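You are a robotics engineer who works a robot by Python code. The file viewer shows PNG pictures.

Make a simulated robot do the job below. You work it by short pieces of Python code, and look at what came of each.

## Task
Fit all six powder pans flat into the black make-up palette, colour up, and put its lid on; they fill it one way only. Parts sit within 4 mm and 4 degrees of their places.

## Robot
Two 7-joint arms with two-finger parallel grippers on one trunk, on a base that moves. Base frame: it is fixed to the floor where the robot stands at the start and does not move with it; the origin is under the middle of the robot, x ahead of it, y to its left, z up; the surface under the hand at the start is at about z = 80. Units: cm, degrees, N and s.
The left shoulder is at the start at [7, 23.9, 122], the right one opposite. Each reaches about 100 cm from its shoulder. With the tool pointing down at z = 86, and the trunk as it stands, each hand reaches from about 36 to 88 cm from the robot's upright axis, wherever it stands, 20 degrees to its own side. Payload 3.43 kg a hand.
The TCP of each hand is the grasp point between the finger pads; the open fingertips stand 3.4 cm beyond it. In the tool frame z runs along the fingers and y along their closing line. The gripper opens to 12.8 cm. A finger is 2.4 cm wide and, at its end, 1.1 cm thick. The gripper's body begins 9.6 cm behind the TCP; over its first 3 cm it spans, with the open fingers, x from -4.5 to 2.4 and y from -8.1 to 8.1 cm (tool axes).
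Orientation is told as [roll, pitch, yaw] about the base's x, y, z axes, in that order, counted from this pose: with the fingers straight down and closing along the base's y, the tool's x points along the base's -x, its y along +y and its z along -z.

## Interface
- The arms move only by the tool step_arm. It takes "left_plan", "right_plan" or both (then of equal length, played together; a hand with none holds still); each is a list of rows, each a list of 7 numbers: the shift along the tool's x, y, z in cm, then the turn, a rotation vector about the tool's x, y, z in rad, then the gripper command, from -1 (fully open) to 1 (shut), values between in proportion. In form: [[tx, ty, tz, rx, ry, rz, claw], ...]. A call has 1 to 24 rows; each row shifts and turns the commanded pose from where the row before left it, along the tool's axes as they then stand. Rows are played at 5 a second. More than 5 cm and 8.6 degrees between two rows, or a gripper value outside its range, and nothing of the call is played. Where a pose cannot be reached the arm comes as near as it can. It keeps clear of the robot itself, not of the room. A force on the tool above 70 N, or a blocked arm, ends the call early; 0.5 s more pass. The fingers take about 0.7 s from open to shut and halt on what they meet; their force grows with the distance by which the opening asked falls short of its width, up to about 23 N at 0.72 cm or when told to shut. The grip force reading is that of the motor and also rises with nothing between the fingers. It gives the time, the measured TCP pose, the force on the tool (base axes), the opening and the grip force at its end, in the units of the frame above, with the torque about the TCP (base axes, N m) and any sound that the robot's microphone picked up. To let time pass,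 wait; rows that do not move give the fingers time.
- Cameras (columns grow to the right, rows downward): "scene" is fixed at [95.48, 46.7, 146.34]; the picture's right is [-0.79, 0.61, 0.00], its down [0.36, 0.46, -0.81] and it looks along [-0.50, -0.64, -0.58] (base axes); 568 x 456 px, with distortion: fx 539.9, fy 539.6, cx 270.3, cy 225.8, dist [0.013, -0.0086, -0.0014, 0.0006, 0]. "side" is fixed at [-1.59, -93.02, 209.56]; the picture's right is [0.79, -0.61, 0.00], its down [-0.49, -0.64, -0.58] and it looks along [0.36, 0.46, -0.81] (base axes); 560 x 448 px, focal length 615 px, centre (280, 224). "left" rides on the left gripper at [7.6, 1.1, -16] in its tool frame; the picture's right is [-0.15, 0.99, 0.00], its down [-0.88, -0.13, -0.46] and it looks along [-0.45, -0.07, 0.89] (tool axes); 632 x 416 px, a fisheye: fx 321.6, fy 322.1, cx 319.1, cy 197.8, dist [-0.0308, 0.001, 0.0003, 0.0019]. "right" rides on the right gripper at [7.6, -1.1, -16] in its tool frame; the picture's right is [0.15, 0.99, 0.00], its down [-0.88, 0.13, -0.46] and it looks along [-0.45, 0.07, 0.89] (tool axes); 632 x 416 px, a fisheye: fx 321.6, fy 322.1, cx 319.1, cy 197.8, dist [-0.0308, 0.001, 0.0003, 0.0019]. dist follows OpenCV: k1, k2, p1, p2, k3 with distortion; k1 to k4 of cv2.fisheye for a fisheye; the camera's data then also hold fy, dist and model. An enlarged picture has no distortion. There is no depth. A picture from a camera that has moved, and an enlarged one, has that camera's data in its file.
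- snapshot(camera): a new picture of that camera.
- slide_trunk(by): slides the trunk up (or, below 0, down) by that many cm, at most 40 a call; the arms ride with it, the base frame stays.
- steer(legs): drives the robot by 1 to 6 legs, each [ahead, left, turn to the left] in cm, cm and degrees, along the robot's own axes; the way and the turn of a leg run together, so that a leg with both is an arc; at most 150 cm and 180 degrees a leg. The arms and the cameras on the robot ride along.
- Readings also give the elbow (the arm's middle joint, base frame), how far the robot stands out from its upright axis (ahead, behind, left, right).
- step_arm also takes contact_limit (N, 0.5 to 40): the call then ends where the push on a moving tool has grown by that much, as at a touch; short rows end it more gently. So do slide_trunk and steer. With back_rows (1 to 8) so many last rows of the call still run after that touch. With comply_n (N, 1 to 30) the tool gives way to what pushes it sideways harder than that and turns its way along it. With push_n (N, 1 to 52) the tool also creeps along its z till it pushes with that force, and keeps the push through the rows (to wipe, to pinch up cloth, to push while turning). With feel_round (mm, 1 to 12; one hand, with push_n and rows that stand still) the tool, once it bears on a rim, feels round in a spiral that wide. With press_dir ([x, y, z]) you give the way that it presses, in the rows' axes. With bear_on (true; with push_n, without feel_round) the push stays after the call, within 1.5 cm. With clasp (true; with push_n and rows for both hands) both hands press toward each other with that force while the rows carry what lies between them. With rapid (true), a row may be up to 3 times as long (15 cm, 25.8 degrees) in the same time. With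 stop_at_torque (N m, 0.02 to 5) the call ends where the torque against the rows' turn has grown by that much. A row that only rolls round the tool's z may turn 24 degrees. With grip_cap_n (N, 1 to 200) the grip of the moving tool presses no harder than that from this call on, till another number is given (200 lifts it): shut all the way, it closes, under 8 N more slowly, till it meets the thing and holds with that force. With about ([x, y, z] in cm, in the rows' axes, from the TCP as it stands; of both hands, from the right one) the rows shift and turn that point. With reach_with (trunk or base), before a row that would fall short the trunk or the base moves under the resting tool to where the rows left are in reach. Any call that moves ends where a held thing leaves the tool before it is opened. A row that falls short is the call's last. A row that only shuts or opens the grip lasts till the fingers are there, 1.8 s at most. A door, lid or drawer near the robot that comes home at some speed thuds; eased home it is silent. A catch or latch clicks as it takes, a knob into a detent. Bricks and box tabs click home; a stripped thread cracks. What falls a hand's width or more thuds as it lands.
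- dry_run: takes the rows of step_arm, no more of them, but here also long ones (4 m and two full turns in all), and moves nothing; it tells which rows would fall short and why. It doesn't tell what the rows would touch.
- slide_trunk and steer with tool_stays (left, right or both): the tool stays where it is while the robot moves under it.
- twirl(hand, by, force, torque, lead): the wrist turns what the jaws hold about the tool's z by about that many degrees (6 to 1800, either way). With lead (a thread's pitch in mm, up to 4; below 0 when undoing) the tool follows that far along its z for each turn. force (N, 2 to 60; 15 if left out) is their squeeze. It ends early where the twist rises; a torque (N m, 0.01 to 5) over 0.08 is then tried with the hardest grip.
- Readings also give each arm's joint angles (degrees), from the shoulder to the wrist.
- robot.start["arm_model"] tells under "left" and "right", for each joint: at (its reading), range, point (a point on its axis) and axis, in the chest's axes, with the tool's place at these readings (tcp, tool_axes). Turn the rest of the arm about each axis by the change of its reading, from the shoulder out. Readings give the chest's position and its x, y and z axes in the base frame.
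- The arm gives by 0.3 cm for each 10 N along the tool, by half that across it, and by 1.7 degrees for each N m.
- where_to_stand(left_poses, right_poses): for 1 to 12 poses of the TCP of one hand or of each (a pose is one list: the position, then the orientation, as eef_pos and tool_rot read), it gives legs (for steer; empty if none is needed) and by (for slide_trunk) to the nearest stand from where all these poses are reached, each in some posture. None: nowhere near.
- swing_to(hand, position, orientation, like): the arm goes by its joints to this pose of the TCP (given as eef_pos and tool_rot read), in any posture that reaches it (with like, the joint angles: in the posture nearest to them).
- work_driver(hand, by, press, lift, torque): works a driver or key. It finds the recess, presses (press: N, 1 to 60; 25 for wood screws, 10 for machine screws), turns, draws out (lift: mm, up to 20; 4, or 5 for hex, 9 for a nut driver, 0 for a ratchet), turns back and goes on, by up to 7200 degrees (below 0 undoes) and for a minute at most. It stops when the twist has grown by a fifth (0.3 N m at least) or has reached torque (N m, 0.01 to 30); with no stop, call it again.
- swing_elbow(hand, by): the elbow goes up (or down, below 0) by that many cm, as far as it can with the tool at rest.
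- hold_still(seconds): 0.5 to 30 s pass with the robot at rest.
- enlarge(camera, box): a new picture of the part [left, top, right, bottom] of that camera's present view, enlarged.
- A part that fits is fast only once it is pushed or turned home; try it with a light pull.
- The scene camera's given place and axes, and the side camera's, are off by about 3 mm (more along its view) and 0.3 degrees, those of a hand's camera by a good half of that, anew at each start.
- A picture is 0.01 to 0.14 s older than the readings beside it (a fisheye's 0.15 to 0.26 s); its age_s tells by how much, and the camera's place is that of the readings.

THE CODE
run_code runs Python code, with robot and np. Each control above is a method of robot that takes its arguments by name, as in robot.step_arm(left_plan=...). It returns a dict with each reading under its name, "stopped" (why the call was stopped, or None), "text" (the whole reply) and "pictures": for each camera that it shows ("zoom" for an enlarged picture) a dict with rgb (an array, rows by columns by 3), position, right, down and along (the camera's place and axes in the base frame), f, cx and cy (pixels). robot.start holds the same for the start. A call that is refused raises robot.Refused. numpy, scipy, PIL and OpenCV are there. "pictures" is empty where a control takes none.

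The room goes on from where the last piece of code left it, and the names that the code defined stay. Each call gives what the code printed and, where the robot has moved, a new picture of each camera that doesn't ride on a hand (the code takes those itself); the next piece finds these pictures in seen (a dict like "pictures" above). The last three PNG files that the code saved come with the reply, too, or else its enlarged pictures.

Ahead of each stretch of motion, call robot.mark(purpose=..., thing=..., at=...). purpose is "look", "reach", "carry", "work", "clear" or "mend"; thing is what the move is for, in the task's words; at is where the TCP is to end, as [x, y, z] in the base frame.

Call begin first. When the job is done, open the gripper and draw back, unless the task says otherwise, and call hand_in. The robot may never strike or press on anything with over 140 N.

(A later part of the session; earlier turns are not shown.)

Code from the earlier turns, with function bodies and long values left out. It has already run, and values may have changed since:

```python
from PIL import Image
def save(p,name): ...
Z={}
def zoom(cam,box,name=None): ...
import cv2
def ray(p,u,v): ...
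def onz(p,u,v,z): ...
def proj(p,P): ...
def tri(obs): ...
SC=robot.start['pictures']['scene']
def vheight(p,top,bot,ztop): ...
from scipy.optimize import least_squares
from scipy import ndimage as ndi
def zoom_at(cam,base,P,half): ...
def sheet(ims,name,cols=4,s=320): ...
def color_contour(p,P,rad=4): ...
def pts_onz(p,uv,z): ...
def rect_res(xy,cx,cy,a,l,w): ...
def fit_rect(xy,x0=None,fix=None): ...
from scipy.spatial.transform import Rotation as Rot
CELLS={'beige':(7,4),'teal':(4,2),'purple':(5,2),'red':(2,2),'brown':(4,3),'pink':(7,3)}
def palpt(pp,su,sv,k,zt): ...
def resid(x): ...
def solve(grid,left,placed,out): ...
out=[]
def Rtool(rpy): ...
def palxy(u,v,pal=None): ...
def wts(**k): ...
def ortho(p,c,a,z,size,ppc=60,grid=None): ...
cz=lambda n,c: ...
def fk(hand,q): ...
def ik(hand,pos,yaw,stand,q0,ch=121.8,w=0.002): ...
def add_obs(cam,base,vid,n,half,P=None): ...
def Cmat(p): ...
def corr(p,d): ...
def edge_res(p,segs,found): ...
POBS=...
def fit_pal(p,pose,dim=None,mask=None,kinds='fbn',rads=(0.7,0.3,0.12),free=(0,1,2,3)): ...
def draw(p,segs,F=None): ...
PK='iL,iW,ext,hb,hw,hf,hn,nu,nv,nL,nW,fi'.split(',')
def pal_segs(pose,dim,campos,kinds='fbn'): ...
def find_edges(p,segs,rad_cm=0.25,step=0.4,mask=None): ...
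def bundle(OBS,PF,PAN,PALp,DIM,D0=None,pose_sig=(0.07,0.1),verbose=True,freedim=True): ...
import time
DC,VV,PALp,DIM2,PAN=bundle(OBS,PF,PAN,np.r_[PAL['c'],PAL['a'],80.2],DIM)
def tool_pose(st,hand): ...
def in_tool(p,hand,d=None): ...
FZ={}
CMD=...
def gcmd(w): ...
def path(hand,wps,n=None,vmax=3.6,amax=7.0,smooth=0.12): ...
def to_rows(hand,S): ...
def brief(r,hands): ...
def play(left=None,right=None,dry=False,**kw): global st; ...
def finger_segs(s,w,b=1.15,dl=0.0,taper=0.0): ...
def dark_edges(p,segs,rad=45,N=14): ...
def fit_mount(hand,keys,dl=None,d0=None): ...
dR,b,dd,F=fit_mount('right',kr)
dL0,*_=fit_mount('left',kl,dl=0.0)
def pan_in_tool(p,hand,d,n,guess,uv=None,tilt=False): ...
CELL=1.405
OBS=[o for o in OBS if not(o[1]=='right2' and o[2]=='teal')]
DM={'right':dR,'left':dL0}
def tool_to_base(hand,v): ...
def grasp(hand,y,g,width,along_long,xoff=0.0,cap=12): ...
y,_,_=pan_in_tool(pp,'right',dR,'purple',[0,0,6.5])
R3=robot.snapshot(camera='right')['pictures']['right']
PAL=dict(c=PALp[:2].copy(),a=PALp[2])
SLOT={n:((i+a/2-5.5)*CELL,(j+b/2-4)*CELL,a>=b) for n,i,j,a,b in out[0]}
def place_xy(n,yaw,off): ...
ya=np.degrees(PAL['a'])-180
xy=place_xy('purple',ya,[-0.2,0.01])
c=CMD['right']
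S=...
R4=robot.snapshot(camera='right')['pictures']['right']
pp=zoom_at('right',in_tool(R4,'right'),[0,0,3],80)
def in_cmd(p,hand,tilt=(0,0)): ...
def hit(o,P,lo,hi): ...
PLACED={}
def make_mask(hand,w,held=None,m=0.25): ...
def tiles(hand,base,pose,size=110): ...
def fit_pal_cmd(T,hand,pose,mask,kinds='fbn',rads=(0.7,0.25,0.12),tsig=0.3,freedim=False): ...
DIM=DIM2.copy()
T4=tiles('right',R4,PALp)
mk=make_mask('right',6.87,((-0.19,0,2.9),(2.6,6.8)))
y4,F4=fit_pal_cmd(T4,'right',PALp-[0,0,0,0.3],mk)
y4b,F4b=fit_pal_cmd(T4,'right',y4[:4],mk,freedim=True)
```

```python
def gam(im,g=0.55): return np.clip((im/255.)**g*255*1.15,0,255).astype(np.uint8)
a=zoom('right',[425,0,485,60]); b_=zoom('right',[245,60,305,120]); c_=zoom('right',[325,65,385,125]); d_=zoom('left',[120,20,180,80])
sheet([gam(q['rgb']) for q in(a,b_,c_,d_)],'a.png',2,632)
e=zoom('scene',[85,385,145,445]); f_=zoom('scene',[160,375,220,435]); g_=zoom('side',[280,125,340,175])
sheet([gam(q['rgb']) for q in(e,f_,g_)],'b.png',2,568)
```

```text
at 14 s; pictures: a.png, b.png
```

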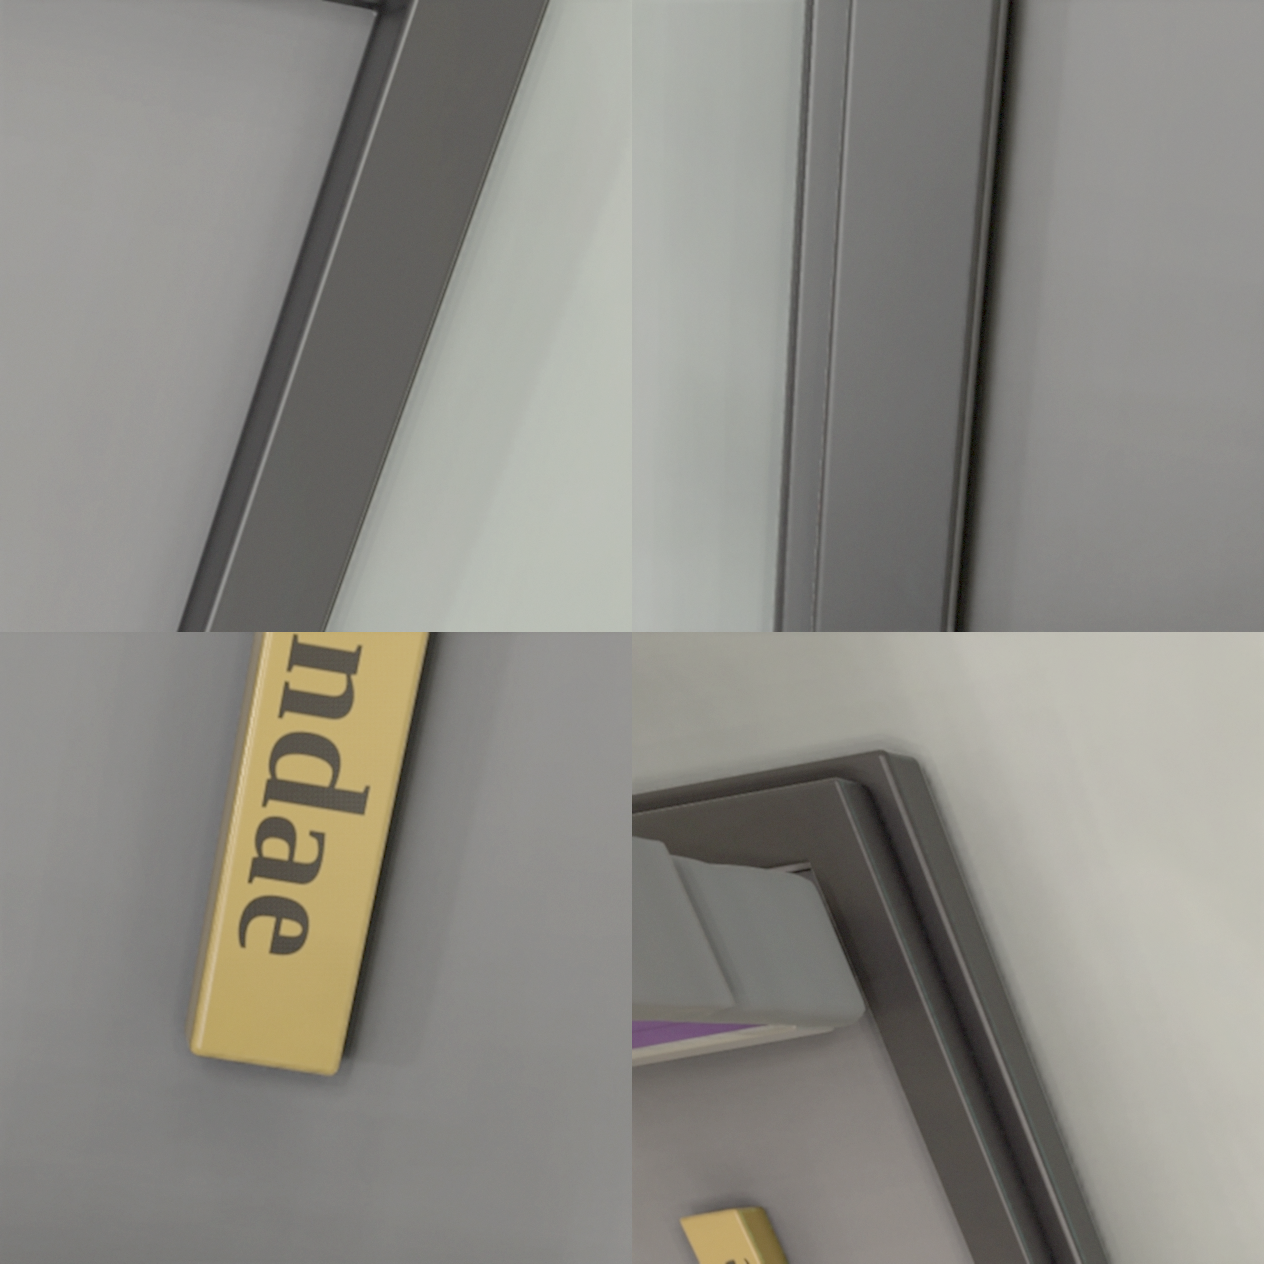

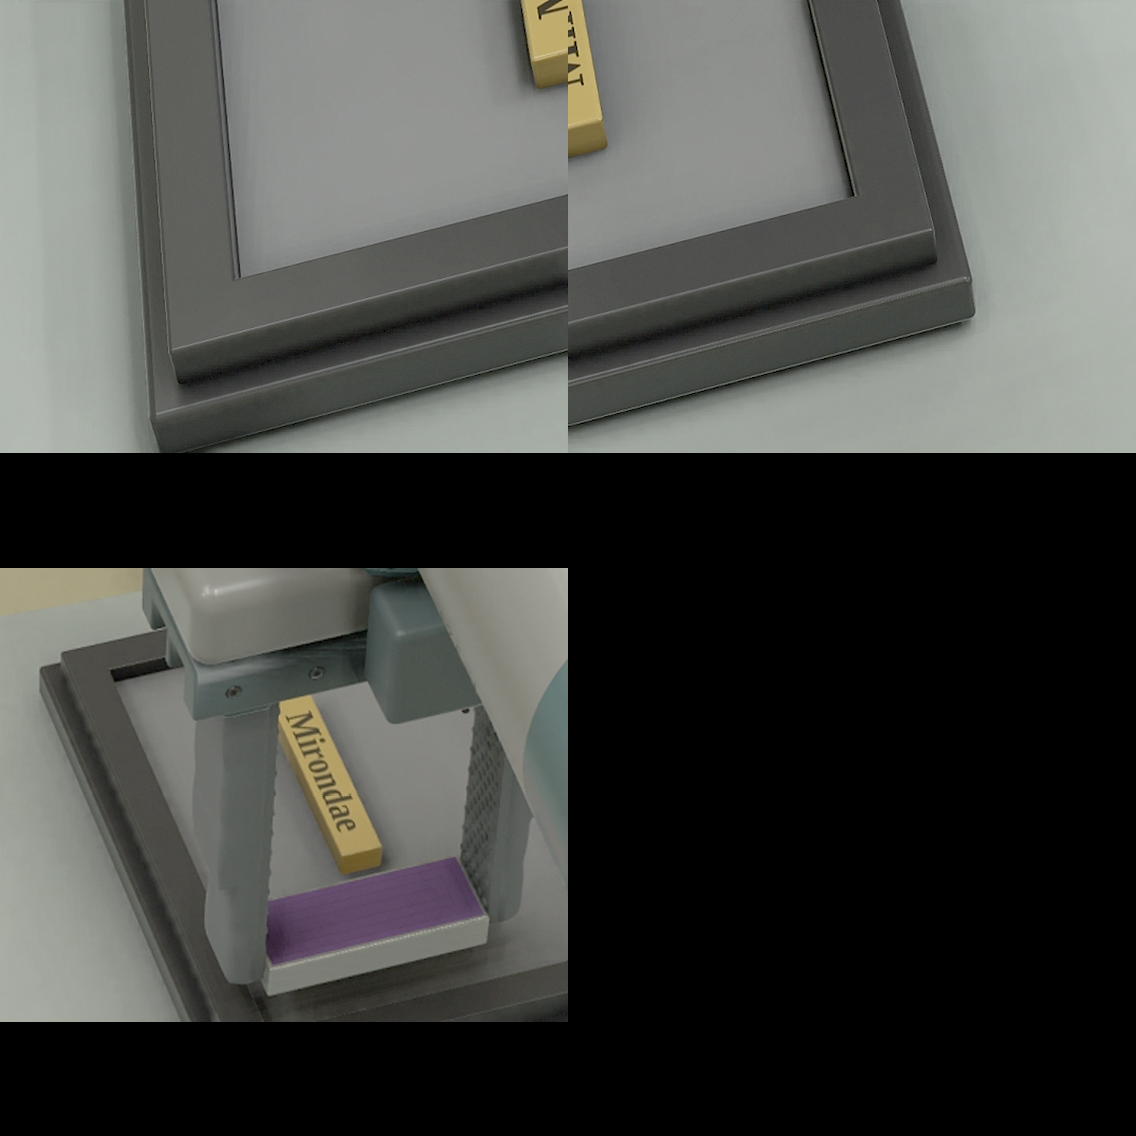

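```python
PK='iL,iW,ext,hb,hw,hf,hn,nu,nv,nL,nW,wall'.split(',')
def pal_segs(pose,dim,campos,kinds='fbn'):
    cx,cy,a,z0=pose; iL,iW,ext,hb,hw,hf,hn,nu,nv,nL,nW,wall=dim
    eu=np.array([np.cos(a),np.sin(a),0]); ev=np.array([np.sin(a),-np.cos(a),0]); ez=np.array([0,0,1.]); c=np.array([cx,cy,z0]); S={}
    def rnd(m,n,r):   # silhouette of a rounded top edge whose face looks along n
        ctr=m-r*n-r*ez; d=ctr-campos; a_,b_=d@n,d@ez; nn=(-b_*n+a_*ez)/np.hypot(a_,b_); return ctr+r*nn
    for k,(n,t,hn_,ht,bn,bt) in enumerate([(eu,ev,iL/2,iW/2,nL/2,nW/2),(-eu,ev,iL/2,iW/2,nL/2,nW/2),(ev,eu,iW/2,iL/2,nW/2,nL/2),(-ev,eu,iW/2,iL/2,nW/2,nL/2)]):
        d=(campos-c)@n; H=campos[2]-z0-2
        if 'f' in kinds:
            sl=(d-hn_)/H
            if sl<-0.27: m=c+n*hn_+ez*hf; S['f',k]=(m-t*(ht-0.9),m+t*(ht-0.9),-n)
            elif sl>0.22: m=rnd(c+n*hn_+ez*hw,-n,0.06); S['ft',k]=(m-t*(ht-0.9),m+t*(ht-0.9),-n)
        if 'b' in kinds:
            sl=(hn_+ext-d)/H
            if 0.02<sl<0.36: m=rnd(c+n*(hn_+ext)+ez*hb,n,0.1); S['b',k]=(m-t*(ht+ext-0.8),m+t*(ht+ext-0.8),-n)
            elif sl>0.62: m=rnd(c+n*(hn_+wall)+ez*hw,n,0.06); S['o',k]=(m-t*(ht+wall-0.8),m+t*(ht+wall-0.8),-n)
        if 'n' in kinds:
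            cb=c+nu*eu+nv*ev; sl=((campos-cb)@n-bn)/H
            if sl<0: m=rnd(cb+n*bn+ez*hn,n,0.06); S['n',k]=(m-t*(bt-0.25),m+t*(bt-0.25),-n)
            else: m=cb+n*bn+ez*hf; S['m',k]=(m-t*(bt-0.25),m+t*(bt-0.25),-n)
    return S
def find_edges(p,segs,rad_cm=0.25,step=0.4,mask=None):
    im=cv2.GaussianBlur(p['rgb'].astype(np.float32),(0,0),0.7); H,W=im.shape[:2]
    gray=im.mean(2); gold=(im[...,0]-im[...,2]); lg=60*(np.log(np.maximum(im[...,0],1)+8)-np.log(np.maximum(im[...,2],1)+8)); out={}
    for key,(A,B,inw) in segs.items():
        ch={'f':gray,'ft':gray,'b':-gray,'o':-gray,'n':lg,'m':lg,'g':gold}[key[0]]
        N=max(3,int(np.linalg.norm(B-A)/step)); pts=[]
        for s in np.linspace(0,1,N):
            P=A+(B-A)*s
            q,q2,q3=proj(p,[P,P+(B-A)/np.linalg.norm(B-A)*0.1,P+inw*0.1])
            if not(0<q[0]<W and 0<q[1]<H) or (mask is not None and not mask(P,p)): continue
            t=q2-q; sc=np.linalg.norm(t)*10; t/=np.linalg.norm(t); n=np.array([-t[1],t[0]]); n*=np.sign(n@(q3-q))
            r=max(4,rad_cm*sc); ds=np.arange(-r,r+.01,0.25); ts=np.linspace(-0.15,0.15,7)*sc
            X=q[0]+ds[:,None]*n[0]+ts[None]*t[0]; Y=q[1]+ds[:,None]*n[1]+ts[None]*t[1]
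            if X.min()<1 or Y.min()<1 or X.max()>W-2 or Y.max()>H-2: continue
            pr=ndi.map_coordinates(ch,[Y,X],order=1).mean(1); g=ndi.gaussian_filter1d(pr,3,order=1,mode='nearest')
            i=int(np.argmax(g))
            if i<3 or i>len(g)-4 or g[i]<0.4: continue
            off=0.5*(g[i-1]-g[i+1])/(g[i-1]-2*g[i]+g[i+1]+1e-9)
            pts.append(q+n*(ds[i]+off*0.25))
        if pts: out[key]=np.array(pts)
    return out
DIM=np.array([15.52,11.32,1.75,1.2,2.3,1.7,2.55,1.405,-0.70,6.9,1.28,1.2])
y4,F4=fit_pal_cmd(T4,'right',y4b[:4],mk)
L2pal=zoom('left',[60,15,190,170])
PF=[]
for c,vid,p in POBS+[('left','left2',L2pal)]:
    q=corr(p,DC[c]+VV.get(vid,0)); pose=PALp+[0,0,0,0.05]
    if vid=='left2': pose,_,_=fit_pal(q,pose,rads=(0.6,0.25))
    F=find_edges(q,pal_segs(pose,DIM,q['position']),0.22)
    if vid=='left2': F={k:v for k,v in F.items()}
    PF.append((c,vid,p,F))
for p,F in zip(T4,F4):
    if F: PF.append(('right','right4',p,F))
add_obs('right',R4,'right4','pink',75)
t=time.time(); DC,VV,PALp,DIM2,PAN=bundle(OBS,PF,PAN,PALp,DIM,DC,pose_sig=(0.15,0.12)); print(time.time()-t)
for c,vid,p,F in PF:
    q=corr(p,DC[c]+VV.get(vid,0)); sg=pal_segs(PALp,DIM2,q['position'])
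    print(vid,{k[0]+str(k[1]):round(float(np.median(edge_res(q,sg,{k:F[k]}))),3) for k in F})
```

```text
pal [77.9  -7.31] ang 69.61 z 79.57 tilt [-1.61 -0.03] {'n1': (8, -0.005), 'b3': (24, 0.0), 'm3': (31, 0.002), 'n0': (4, -0.059), 'f2': (35, 0.0), 'n2': (22, 0.002)}
right pink [60.  -3.7] 72.46 [9.37 3.81] 0.001
scene [ 0.03 -0.01 -0.32  0.33  0.17 -0.13] +- [0.15 0.17 0.23 0.02 0.07 0.05]
side [ 0.13 -0.17 -0.14 -0.1  -0.08  0.03] +- [0.19 0.17 0.33 0.04 0.06 0.08]
right [ 0.06  0.01 -0.18 -0.11 -0.01  0.08] +- [0.1  0.11 0.19 0.08 0.08 0.09]
left [ 0.04 -0.19  0.18 -0.04  0.06 -0.03] +- [0.13 0.15 0.2  0.11 0.09 0.1 ]
left0 [ 0.01 -0.    0.34  0.03 -0.01  0.05]
left1 [ 0.2  -0.06 -0.16  0.02 -0.01  0.03]
left2 [-0.13 -0.05  0.01 -0.08  0.05 -0.11]
right0 [-0.05 -0.    0.04  0.    0.06  0.03]
right1 [ 0.13 -0.13 -0.33 -0.03 -0.08 -0.05]
right2 [-0.02  0.06 -0.    0.01 -0.07  0.  ]
right4 [ 0.01  0.05  0.06 -0.03  0.1   0.06]
pal [77.57 -6.87] 69.91114690803579 ztable 80.0972990346137 0.20175782509151338 cell [1.4043, 0.389]
{'iL': 15.33, 'iW': 11.158, 'ext': 1.797, 'hb': 1.402, 'hw': 2.265, 'hf': 1.832, 'hn': 2.643, 'nu': 1.4, 'nv': -0.667, 'nL': 6.951, 'nW': 1.331, 'wall': 1.364}
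rms 0.2146810816575335
{'beige': ([67.32, -46.48], -53.64), 'teal': ([50.6, -67.78], 21.85), 'purple': ([59.03, -75.67], 61.13), 'red': ([41.48, -9.45], -48.22), 'brown': ([37.71, -23.74], -58.51), 'pink': ([60.05, -3.76], 72.29)}
32.86133313179016
left0 {'b0': 0.006, 'm0': -0.01, 'f1': 0.0, 'b1': 0.0, 'n1': -0.006, 'f2': -0.012, 'n2': 0.002, 'ft3': 0.01, 'm3': 0.012}
left0 {'f1': 0.005, 'b1': 0.007, 'n1': 0.009, 'n2': 0.015, 'ft3': -0.005, 'm3': -0.007}
left0 {'b0': -0.004, 'm0': 0.017, 'n2': 0.018, 'ft3': -0.003, 'm3': -0.006}
left0 {'b0': -0.005, 'm0': 0.014, 'f2': -0.007, 'n2': 0.019, 'm3': -0.007}
left1 {'b0': -0.004, 'n0': -0.026, 'b1': -0.015, 'n1': -0.03, 'b2': 0.004, 'n2': -0.027, 'b3': 0.003, 'm3': -0.019}
side0 {'f0': 0.005, 'o0': 0.0, 'n0': -0.025, 'ft1': 0.014, 'm1': 0.048, 'f2': 0.006, 'n2': -0.016, 'ft3': -0.009, 'm3': 0.013}
scene0 {'ft0': 0.01, 'm0': 0.027, 'f1': 0.015, 'o1': -0.014, 'n1': -0.032, 'b2': -0.008, 'n2': -0.027, 'b3': 0.01, 'm3': -0.046}
scene0 {'ft0': -0.006, 'm0': 0.001, 'b2': 0.004, 'n2': 0.017, 'm3': -0.017}
scene0 {'f1': 0.032, 'o1': 0.002, 'n1': 0.003, 'n2': 0.014, 'b3': -0.0, 'm3': -0.028}
scene0 {'ft0': -0.009, 'm0': -0.0, 'n2': 0.016, 'b3': 0.001, 'm3': -0.028}
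left2 {'b0': 0.006, 'n0': -0.021, 'b1': -0.003, 'n1': -0.051, 'f2': -0.012, 'o2': 0.018, 'n2': -0.005, 'ft3': -0.018, 'm3': 0.011}
right4 {'n1': 0.01, 'b3': -0.001, 'm3': 0.033}
right4 {'n1': 0.017, 'b3': 0.0}
right4 {'n0': 0.001, 'n1': 0.016, 'f2': 0.003, 'n2': 0.012, 'm3': 0.026}
right4 {'n1': 0.019, 'n2': 0.021}
right4 {'n0': -0.001, 'f2': 0.005, 'n2': 0.011}
right4 {'f2': 0.012}
at 14 s; pictures: 132_zoom.png, 133_zoom.png
```

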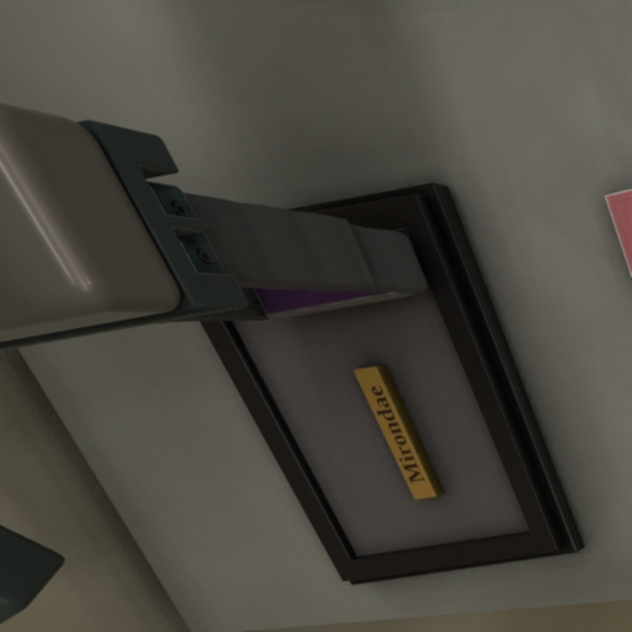

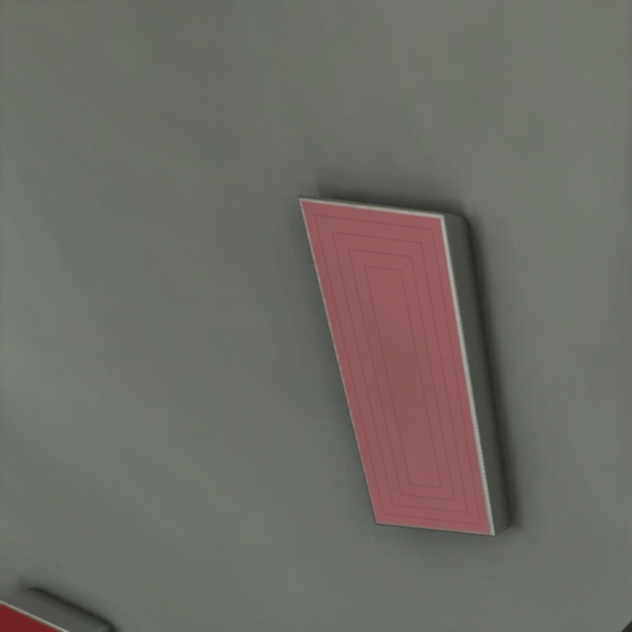

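```python
def plane_view(p,o,e1,e2,size,ppc):
    W=int(size[0]*ppc); H=int(size[1]*ppc); uu,vv=np.meshgrid((np.arange(W)-W/2+.5)/ppc,(np.arange(H)-H/2+.5)/ppc)
    q=proj(p,np.array(o)+uu.reshape(-1,1)*np.array(e1)+vv.reshape(-1,1)*np.array(e2)).astype(np.float32)
    return cv2.remap(p['rgb'],q[:,0].reshape(H,W),q[:,1].reshape(H,W),cv2.INTER_CUBIC)
def gridon(im,size,ppc,us=(),vs=()):
    im=im.copy(); H,W=im.shape[:2]
    for u in us:
        x=int(round(W/2+u*ppc-.5)); im[::6,x]=(0,255,0); im[1::6,x]=(0,255,0)
    for v in vs:
        y=int(round(H/2+v*ppc-.5)); im[y,::6]=(0,255,0); im[y,1::6]=(0,255,0)
    return im
pp=zoom_at('right',in_tool(R4,'right'),[0,0,3],62); q=in_tool(pp,'right',dR)
o=plane_view(q,[-0.19,-0.01,2.93],[0,1,0],[-1,0,0],(8,4.6),150)
Image.fromarray(gridon(gam(o),(8,4.6),150,us=(-3.45,3.45,-3.3,3.3),vs=(-1.35,1.35,-1.2,1.2))).save('a.png')
q=corr(Z['L1pal'],DC['left']+VV['left1'])
o=ortho(q,PALp[:2],PALp[2],PALp[3]+2.3,(20,16),70)
Image.fromarray(gridon(gam(o),(20,16),70,us=(-7.75,7.75,-8.95,8.95),vs=(-5.65,5.65,-6.85,6.85))).save('b.png')
```

```text
at 14 s; pictures: a.png, b.png
```

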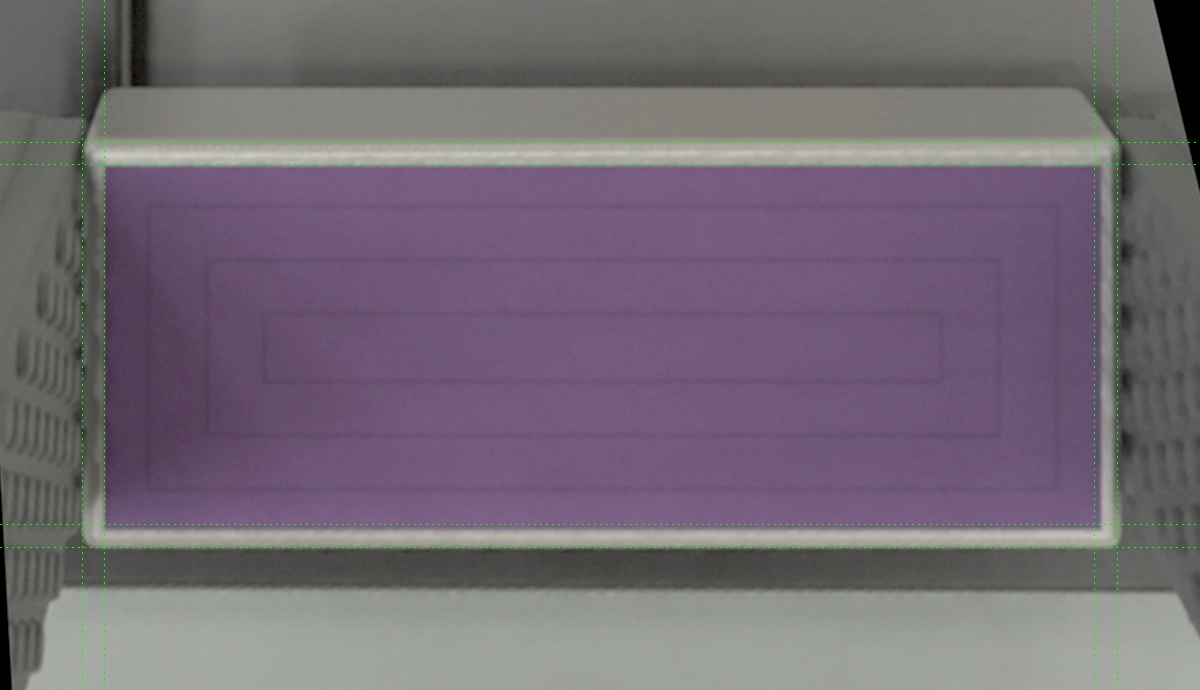

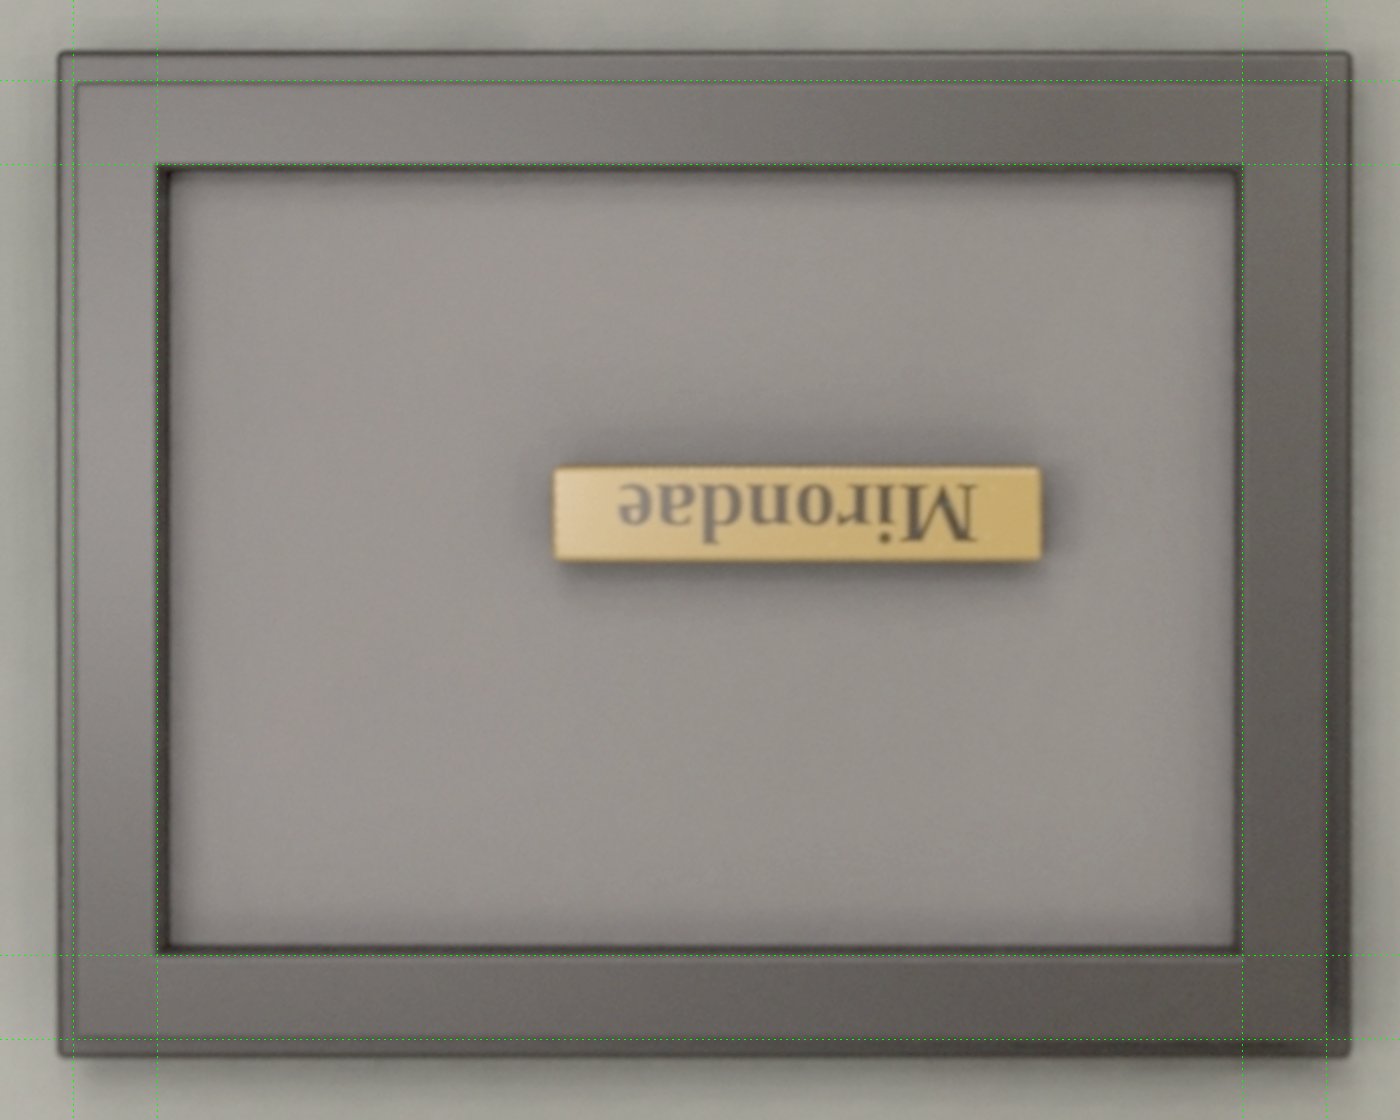

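```python
CELL=1.4; INS=0.385
SLOT={n:((i+a/2-5.5)*CELL,(j+b/2-4)*CELL,a>=b) for n,i,j,a,b in out[0]}
def mosaic(T,hand,pose,z,ctr=(0,0),size=(20,16),ppc=70,tilt=(0,0)):
    pl=dict(c=pose[:2],a=pose[2]); c=palxy(*ctr,pl); acc=None
    for p in T:
        q=in_cmd(p,hand,tilt); o=ortho(q,c,pose[2],z,size,ppc).astype(np.float32)
        H,W=p['rgb'].shape[:2]; yy,xx=np.mgrid[:H,:W]; wt=np.maximum(np.minimum(np.minimum(xx,W-1-xx),np.minimum(yy,H-1-yy))-3,0).astype(np.float32)
        w=ortho(dict(q,rgb=wt),c,pose[2],z,size,ppc).clip(0)[...,None]**2
        acc=[o*w,w] if acc is None else [acc[0]+o*w,acc[1]+w]
    return (acc[0]/(acc[1]+1e-6)).clip(0,255).astype(np.uint8)
DIM=np.array([15.5,11.3,1.7,1.2,2.3,1.7,2.55,1.4,-0.70,6.9,1.3,1.2])
y4,F4=fit_pal_cmd(T4,'right',y4b[:4],mk,tsig=0.003)
o=mosaic(T4,'right',y4[:4],y4[3]+2.3)
Image.fromarray(gridon(gam(o),(20,16),70,us=(-7.75,7.75,-8.95,8.95),vs=(-5.65,5.65,-6.85,6.85))).save('a.png')
def prof(o,ppc,axis,rng,lo,hi):
    g=o.astype(float).mean(2); H,W=g.shape
    if axis=='v': pr=g[:,int(W/2+rng[0]*ppc):int(W/2+rng[1]*ppc)].mean(1); x=(np.arange(H)-H/2+.5)/ppc
    else: pr=g[int(H/2+rng[0]*ppc):int(H/2+rng[1]*ppc)].mean(0); x=(np.arange(W)-W/2+.5)/ppc
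    m=(x>lo)&(x<hi); return ' '.join(f'{a:.2f}:{b:.0f}' for a,b in zip(x[m],pr[m]))
for lo,hi in[(-7.15,-6.7),(-5.85,-5.35),(5.3,5.85),(6.65,7.05)]: print(prof(o,70,'v',(0,2),lo,hi))
```

```text
pal [77.7  -7.22] ang 68.96 z 79.59 tilt [-0.  0.] {'n1': (8, -0.009), 'n2': (23, -0.019), 'b3': (24, -0.044), 'm3': (31, 0.037), 'n0': (4, -0.041), 'f2': (36, 0.037)}
-7.14:41 -7.12:61 -7.11:72 -7.09:68 -7.08:60 -7.06:57 -7.05:56 -7.04:55 -7.02:55 -7.01:54 -6.99:54 -6.98:54 -6.96:53 -6.95:53 -6.94:53 -6.92:53 -6.91:53 -6.89:53 -6.88:53 -6.86:53 -6.85:45 -6.84:37 -6.82:47 -6.81:64 -6.79:69 -6.78:63 -6.76:58 -6.75:56 -6.74:56 -6.72:56 -6.71:56
-5.84:50 -5.82:50 -5.81:50 -5.79:50 -5.78:50 -5.76:50 -5.75:50 -5.74:49 -5.72:45 -5.71:38 -5.69:30 -5.68:23 -5.66:20 -5.65:20 -5.64:27 -5.62:32 -5.61:31 -5.59:24 -5.58:15 -5.56:6 -5.55:3 -5.54:4 -5.52:7 -5.51:8 -5.49:8 -5.48:10 -5.46:14 -5.45:21 -5.44:29 -5.42:37 -5.41:44 -5.39:49 -5.38:54 -5.36:57
5.31:60 5.32:59 5.34:51 5.35:35 5.36:19 5.38:12 5.39:11 5.41:13 5.42:14 5.44:15 5.45:16 5.46:17 5.48:18 5.49:19 5.51:20 5.52:20 5.54:21 5.55:21 5.56:21 5.58:20 5.59:19 5.61:23 5.62:35 5.64:52 5.65:62 5.66:60 5.68:49 5.69:38 5.71:33 5.72:33 5.74:33 5.75:34 5.76:34 5.78:34 5.79:34 5.81:34 5.82:34 5.84:34
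6.66:32 6.68:32 6.69:32 6.71:32 6.72:32 6.74:32 6.75:31 6.76:30 6.78:29 6.79:30 6.81:30 6.82:31 6.84:42 6.85:60 6.86:72 6.88:74 6.89:74 6.91:73 6.92:73 6.94:73 6.95:75 6.96:77 6.98:79 6.99:81 7.01:81 7.02:82 7.04:82
at 14 s; pictures: a.png
```

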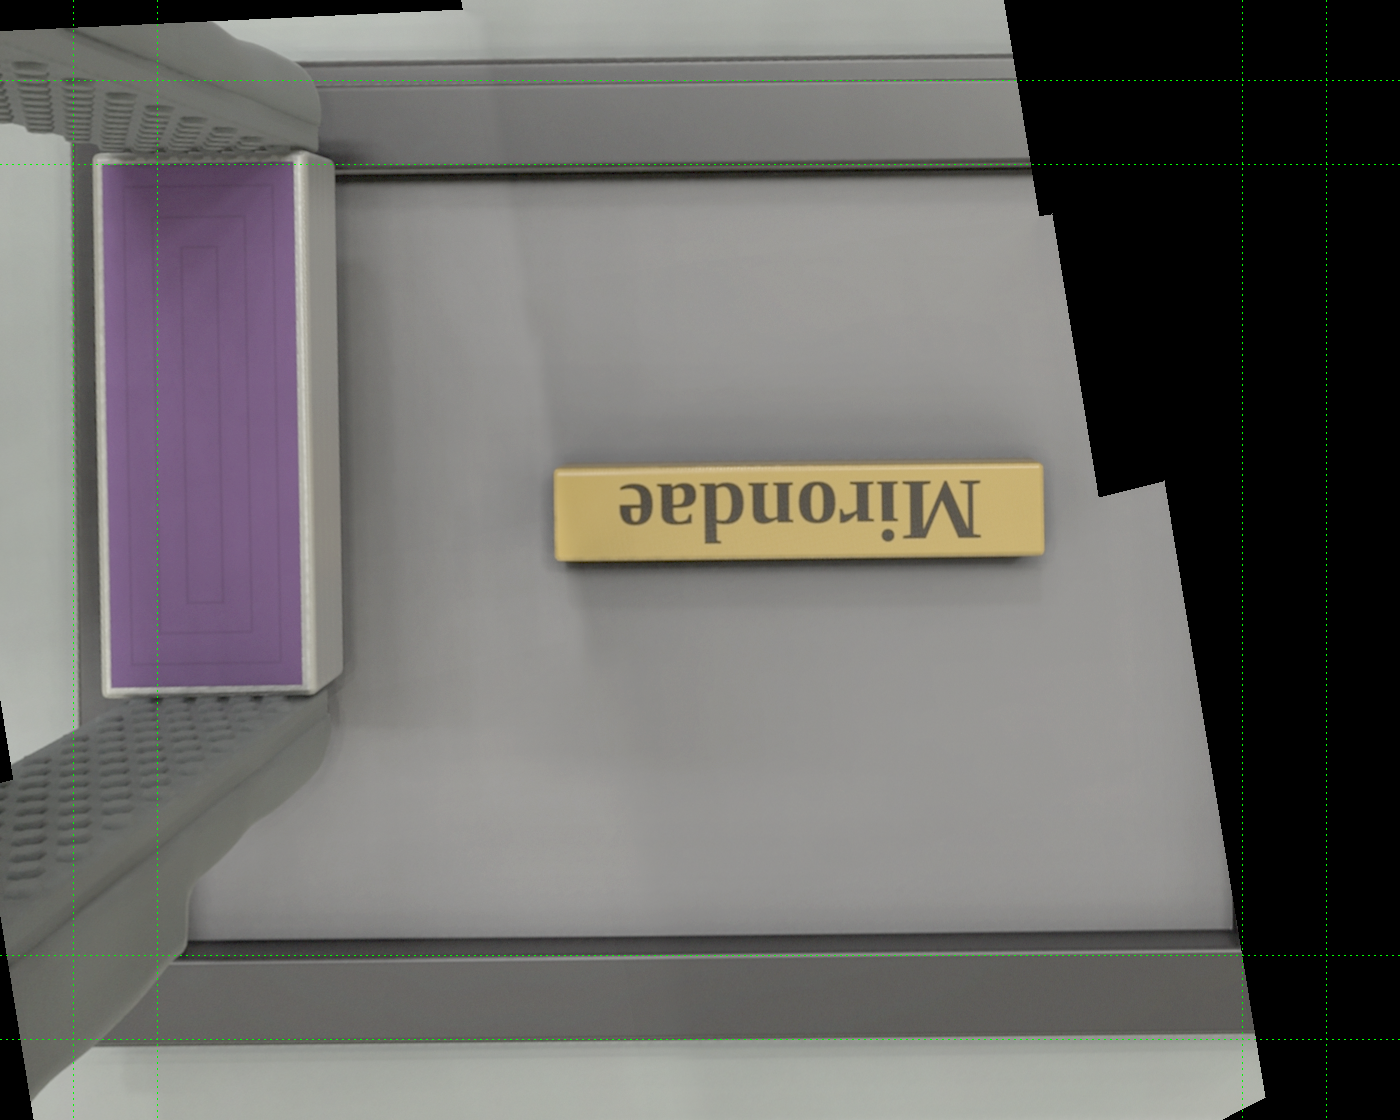

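```python
_pal_segs=pal_segs
def pal_segs(pose,dim,campos,kinds='fbn'):
    S=_pal_segs(pose,dim,campos,kinds)
    cx,cy,a,z0=pose; iL,iW,ext,hb,hw,hf,hn,nu,nv,nL,nW,wall=dim
    eu=np.array([np.cos(a),np.sin(a),0]); ev=np.array([np.sin(a),-np.cos(a),0]); c=np.array([cx,cy,z0])
    for k,(n,t,h,ht) in enumerate([(eu,ev,iL/2,iW/2),(-eu,ev,iL/2,iW/2),(ev,eu,iW/2,iL/2),(-ev,eu,iW/2,iL/2)]):
        sl=(h+wall-(campos-c)@n)/(campos[2]-z0-2)
        if 'b' in kinds and 0.03<sl<0.33: m=c+n*(h+wall-0.005)+[0,0,hw-0.05]; S['v',k]=(m-t*(ht+wall-.8),m+t*(ht+wall-.8),-n)
    return S
def find_edges(p,segs,rad_cm=0.25,step=0.4,mask=None):
    im=cv2.GaussianBlur(p['rgb'].astype(np.float32),(0,0),0.7); H,W=im.shape[:2]
    gray=im.mean(2); gold=(im[...,0]-im[...,2]); lg=60*(np.log(np.maximum(im[...,0],1)+8)-np.log(np.maximum(im[...,2],1)+8)); out={}
    for key,(A,B,inw) in segs.items():
        if key[0]=='v' and rad_cm>0.15: continue
        ch={'f':gray,'ft':gray,'b':-gray,'o':-gray,'n':lg,'m':lg,'g':gold,'v':gray}[key[0]]
        N=max(3,int(np.linalg.norm(B-A)/step)); pts=[]
        for s in np.linspace(0,1,N):
            P=A+(B-A)*s
            q,q2,q3=proj(p,[P,P+(B-A)/np.linalg.norm(B-A)*0.1,P+inw*0.1])
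            if not(0<q[0]<W and 0<q[1]<H) or (mask is not None and not mask(P,p)): continue
            t=q2-q; sc=np.linalg.norm(t)*10; t/=np.linalg.norm(t); n=np.array([-t[1],t[0]]); n*=np.sign(n@(q3-q))
            r=max(4,rad_cm*sc); ds=np.arange(-r,r+.01,0.25); ts=np.linspace(-0.15,0.15,7)*sc
            X=q[0]+ds[:,None]*n[0]+ts[None]*t[0]; Y=q[1]+ds[:,None]*n[1]+ts[None]*t[1]
            if X.min()<1 or Y.min()<1 or X.max()>W-2 or Y.max()>H-2: continue
            pr=ndi.map_coordinates(ch,[Y,X],order=1).mean(1)
            g=ndi.gaussian_filter1d(pr,3,order=1,mode='nearest') if key[0]!='v' else 5*ndi.gaussian_filter1d(pr,4,order=2,mode='nearest')
            i=int(np.argmax(g))
            if i<3 or i>len(g)-4 or g[i]<0.4: continue
            off=0.5*(g[i-1]-g[i+1])/(g[i-1]-2*g[i]+g[i+1]+1e-9)
            pts.append(q+n*(ds[i]+off*0.25))
        if pts: out[key]=np.array(pts)
    return out
WT={'f':1,'ft':1,'b':0.5,'o':1,'v':1,'n':1,'m':0.3}
def fit_pal_cmd(T,hand,pose,mask,kinds='fbn',rads=(0.7,0.3,0.12,0.1),tilt=(0,0),extra=None):
    y=np.array(pose,float); Q=[in_cmd(p,hand,tilt) for p in T]; cp=Q[0]['position']
    for rad in rads:
        mask.pose=y; sg=pal_segs(y,DIM,cp,kinds); F=[find_edges(q,sg,rad,mask=mask) for q in Q]
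        def f(v):
            sg=pal_segs(v,DIM,cp,kinds); r=[WT[k[0]]*edge_res(q,sg,{k:Fi[k]}) for q,Fi in zip(Q,F) for k in Fi]
            if extra: r.append(extra(v))
            return np.concatenate(r)
        y=least_squares(f,y,loss='soft_l1',f_scale=0.03,x_scale=[1,1,.1,1]).x
    rs={}; sg=pal_segs(y,DIM,cp,kinds)
    for q,Fi in zip(Q,F):
        for k in Fi: rs.setdefault(k,[]).extend(edge_res(q,sg,{k:Fi[k]}))
    print('pal',y[:2],'ang',round(np.degrees(y[2]),2),'z',round(y[3],2),{k[0]+str(k[1]):(len(v),round(float(np.median(v)),3)) for k,v in rs.items()})
    return y,F
def powder_pts(q,n,c,ang,z,rad=0.1,mask=None):
    """edge points of the powder face, by colour ratio; c, ang, z in q's frame (z up or down)"""
    im=cv2.GaussianBlur(q['rgb'].astype(np.float32),(0,0),0.7); H,W=im.shape[:2]; pts=[]
    l,w=np.array(CELLS[n])*CELL-INS; e1=np.array([np.cos(ang),np.sin(ang),0]); e2=np.array([-np.sin(ang),np.cos(ang),0]); C=np.array([c[0],c[1],z])
    for nn,t,h,ht in[(e1,e2,l/2,w/2),(-e1,e2,l/2,w/2),(e2,e1,w/2,l/2),(-e2,e1,w/2,l/2)]:
        for s in np.arange(-ht+0.3,ht-0.25,0.3):
            P=C+nn*h+t*s
            if mask is not None and not mask(P,q): continue
            ds=np.linspace(-rad-0.05,rad,61); uv=proj(q,(P+ds[:,None,None]*nn+np.linspace(-.12,.12,5)[None,:,None]*t).reshape(-1,3))
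            if uv.min()<1 or uv[:,0].max()>W-2 or uv[:,1].max()>H-2: continue
            pr=np.array([ndi.map_coordinates(im[...,k],[uv[:,1],uv[:,0]],order=1).reshape(61,5).mean(1) for k in range(3)]).T
            c0=pr[:5].mean(0); g=np.array([1,1.01,0.97]); g/=np.linalg.norm(g); ch=c0-(c0@g)*g; m=np.linalg.norm(ch)
            if m<6: continue
            a=pr@ch/m**2; lo=max(a.min(),-0.2); i=np.argmax(a<(1+lo)/2)
            if i<3 or lo>0.45: continue
            d=ds[i-1]+(ds[1]-ds[0])*(a[i-1]-(1+lo)/2)/(a[i-1]-a[i]); pts.append(proj(q,P+d*nn)[0])
    return np.array(pts).reshape(-1,2)
def held_pan(p,hand,n,guess):
    y,_,_=pan_in_tool(p,hand,DM[hand],n,guess); q=in_tool(p,hand,DM[hand])
    for rad in(0.2,0.1):
        uv=powder_pts(q,n,y[:2],np.radians(y[2]),y[3],rad); y,e,sz=pan_in_tool(p,hand,DM[hand],n,[y[0],y[1],y[3]],uv=uv)
    yt,et,_=pan_in_tool(p,hand,DM[hand],n,[y[0],y[1],y[3]],uv=uv,tilt=True)
    print(n,'in tool',y,'err',round(e,4),'size',sz,'| with tilt',yt,round(et,4)); return y
def slot_err(hand,n,yp,pal):
    """where the held pan is against its slot: du, dv, turn, height of its bottom over the floor"""
    P=tool_to_base(hand,[yp[0],yp[1],yp[3]]); a=pal[2]; d=P[:2]-pal[:2]
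    u=d@[np.cos(a),np.sin(a)]-SLOT[n][0]; v=d@[np.sin(a),-np.cos(a)]-SLOT[n][1]
    ang=(CMD[hand]['yaw']-yp[2]-np.degrees(a)+45)%90-45; h=P[2]-1.2-(pal[3]+DIM[5])
    print(f'{n}: du {u:.3f} dv {v:.3f} turn {ang:.2f} height {h:.2f}'); return np.array([u,v,ang,h])
DIM=np.array([15.5,11.3,1.7,1.2,2.3,1.6,2.45,1.4,-0.70,6.9,1.3,1.2])
y4,F4=fit_pal_cmd(T4,'right',y4b[:4],mk)
yp=held_pan(pp,'right','purple',[0,0,2.95]); e=slot_err('right','purple',yp,y4)
```

```text
pal [77.71 -7.23] ang 69.47 z 79.58 {'n1': (8, -0.014), 'n2': (22, -0.042), 'b3': (25, -0.063), 'm3': (30, 0.049), 'v3': (23, -0.001), 'n0': (4, -0.062), 'f2': (36, 0.011)}
purple in tool [-0.18  0.01 89.97  2.85] err 0.0029 size [6.61 2.42] | with tilt [-0.18  0.01 90.09  2.87  0.3  -0.43] 0.0005
purple: du 0.226 dv -0.060 turn 0.43 height 1.97
at 14 s; pictures: none, as the robot has not moved
```

```python
_ps2=pal_segs
def pal_segs(pose,dim,campos,kinds='fbn'):
    S=_ps2(pose,dim,campos,kinds)
    cx,cy,a,z0=pose; iL,iW,ext,hb,hw,hf,hn,nu,nv,nL,nW,wall=dim
    eu=np.array([np.cos(a),np.sin(a),0]); ev=np.array([np.sin(a),-np.cos(a),0]); c=np.array([cx,cy,z0]); ez=np.array([0,0,1.])
    for k,(n,t,h,ht,bn,bt) in enumerate([(eu,ev,iL/2,iW/2,nL/2,nW/2),(-eu,ev,iL/2,iW/2,nL/2,nW/2),(ev,eu,iW/2,iL/2,nW/2,nL/2),(-ev,eu,iW/2,iL/2,nW/2,nL/2)]):
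        H=campos[2]-z0-2; d=(campos-c)@n; sl=(h+wall-d)/H
        if 'b' in kinds and 0.46<sl and ('o',k) not in S:
            ctr=c+n*(h+wall-0.06)+ez*(hw-0.06); dd=ctr-campos; a_,b_=dd@n,dd@ez; m=ctr+0.06*(-b_*n+a_*ez)/np.hypot(a_,b_); S['o',k]=(m-t*(ht+wall-.8),m+t*(ht+wall-.8),-n)
        if ('m',k) in S and 'm' not in kinds: del S['m',k]
    return S
PF=[]
for c,vid,p in POBS+[('left','left2',L2pal)]+[('right','right4',p) for p in T4]:
    q=corr(p,DC[c]+VV.get(vid,0)); sg=pal_segs(PALp,DIM2*0+np.array([15.45,11.28,1.75,1.3,2.3,1.7,2.6,1.4,-0.68,6.93,1.31,1.22]),q['position'])
    if vid=='right4':
        q=in_cmd(p,'right'); mk.pose=y4; F=find_edges(q,pal_segs(y4,DIM,q['position']),0.14,mask=mk)
    else:
        F=find_edges(q,sg,0.149)
        if vid=='left2': F={k:v for k,v in F.items() if k[1]!=1 or k[0]=='n'}
    if F: PF.append((c,vid,p,F))
DIMp=np.array([15.48,11.28,1.75,1.25,2.3,1.65,2.55,1.4,-0.70,6.9,1.3,1.2])
DC,VV,PALp,DIM2,PAN=bundle(OBS,PF,PAN,PALp,DIMp,DC,pose_sig=(0.15,0.12))
for c,vid,p,F in PF:
    q=corr(p,DC[c]+VV.get(vid,0)); sg=pal_segs(PALp,DIM2,q['position'])
    print(vid,{k[0]+str(k[1]):round(float(np.median(edge_res(q,sg,{k:F[k]}))),3) for k in F})
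```

```text
scene [ 0.01  0.01 -0.3   0.34  0.17 -0.14] +- [0.15 0.17 0.22 0.02 0.07 0.05]
side [ 0.11 -0.16 -0.09 -0.09 -0.07  0.02] +- [0.19 0.17 0.32 0.04 0.06 0.08]
right [ 0.06  0.02 -0.18 -0.12 -0.    0.08] +- [0.1  0.11 0.19 0.08 0.08 0.09]
left [-0.01 -0.22  0.14 -0.11  0.13  0.01] +- [0.12 0.16 0.2  0.11 0.09 0.1 ]
left0 [-0.02 -0.02  0.35  0.    0.01  0.05]
left1 [ 0.17 -0.06 -0.23 -0.    0.03  0.02]
left2 [-0.15 -0.03  0.02 -0.05  0.02 -0.06]
right0 [-0.06  0.    0.05  0.    0.05  0.02]
right1 [ 0.13 -0.12 -0.32 -0.03 -0.09 -0.06]
right2 [-0.    0.06 -0.    0.01 -0.07 -0.  ]
right4 [ 0.01  0.05  0.05 -0.03  0.12  0.08]
pal [77.59 -6.87] 69.91687298489565 ztable 80.10638933691374 0.19956700654495788 cell [1.4039, 0.3887]
{'iL': 15.378, 'iW': 11.19, 'ext': 1.78, 'hb': 1.384, 'hw': 2.3, 'hf': 1.798, 'hn': 2.641, 'nu': 1.389, 'nv': -0.663, 'nL': 6.968, 'nW': 1.318, 'wall': 1.301}
rms 0.25968804607819185
{'beige': ([67.34, -46.47], -53.63), 'teal': ([50.63, -67.77], 21.86), 'purple': ([59.05, -75.66], 61.13), 'red': ([41.51, -9.46], -48.21), 'brown': ([37.74, -23.75], -58.5), 'pink': ([60.07, -3.77], 72.27)}
left0 {'b0': 0.018, 'f1': 0.006, 'b1': -0.003, 'n1': 0.0, 'f2': -0.021, 'n2': -0.002, 'ft3': 0.011, 'v0': -0.025, 'o2': 0.015}
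left0 {'f1': 0.011, 'b1': 0.003, 'n1': 0.016, 'n2': 0.013, 'ft3': -0.003}
left0 {'b0': 0.009, 'n2': 0.013, 'ft3': 0.001, 'v0': -0.002}
left0 {'b0': 0.008, 'f2': -0.018, 'n2': 0.014, 'v0': -0.004, 'o2': 0.006}
left1 {'b0': -0.004, 'n0': -0.02, 'b1': -0.035, 'n1': -0.03, 'b2': 0.001, 'n2': -0.012, 'b3': -0.026, 'v0': -0.002, 'v1': 0.024, 'v2': 0.037, 'v3': 0.033}
side0 {'f0': 0.002, 'o0': -0.001, 'n0': -0.025, 'ft1': 0.009, 'f2': 0.008, 'n2': -0.019, 'ft3': -0.004}
scene0 {'ft0': 0.012, 'f1': 0.007, 'o1': -0.015, 'n1': -0.019, 'b2': -0.003, 'n2': -0.026, 'b3': 0.007, 'v2': -0.041, 'v3': -0.027}
scene0 {'ft0': -0.004, 'b2': 0.008, 'n2': 0.019, 'v2': 0.076}
scene0 {'f1': 0.025, 'o1': 0.0, 'n1': 0.015, 'n2': 0.014, 'b3': -0.003, 'v3': -0.001}
scene0 {'ft0': -0.007, 'n2': 0.017, 'b3': -0.001, 'v3': 0.009}
left2 {'b0': 0.046, 'n0': 0.014, 'n1': -0.067, 'f2': -0.014, 'o2': 0.014, 'n2': -0.008, 'ft3': -0.019, 'v0': -0.051}
right4 {'n1': 0.014, 'b3': -0.009, 'v3': 0.043}
right4 {'n1': 0.022, 'b3': -0.008, 'v3': 0.044, 'o1': -0.004}
right4 {'n0': 0.011, 'n1': 0.02, 'f2': 0.005, 'n2': 0.011}
right4 {'n1': 0.022, 'n2': 0.022, 'o1': 0.007}
right4 {'n0': 0.008, 'f2': 0.005, 'n2': 0.012, 'o2': -0.01}
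right4 {'f2': 0.014, 'o2': -0.007}
at 14 s; pictures: none, as the robot has not moved
```

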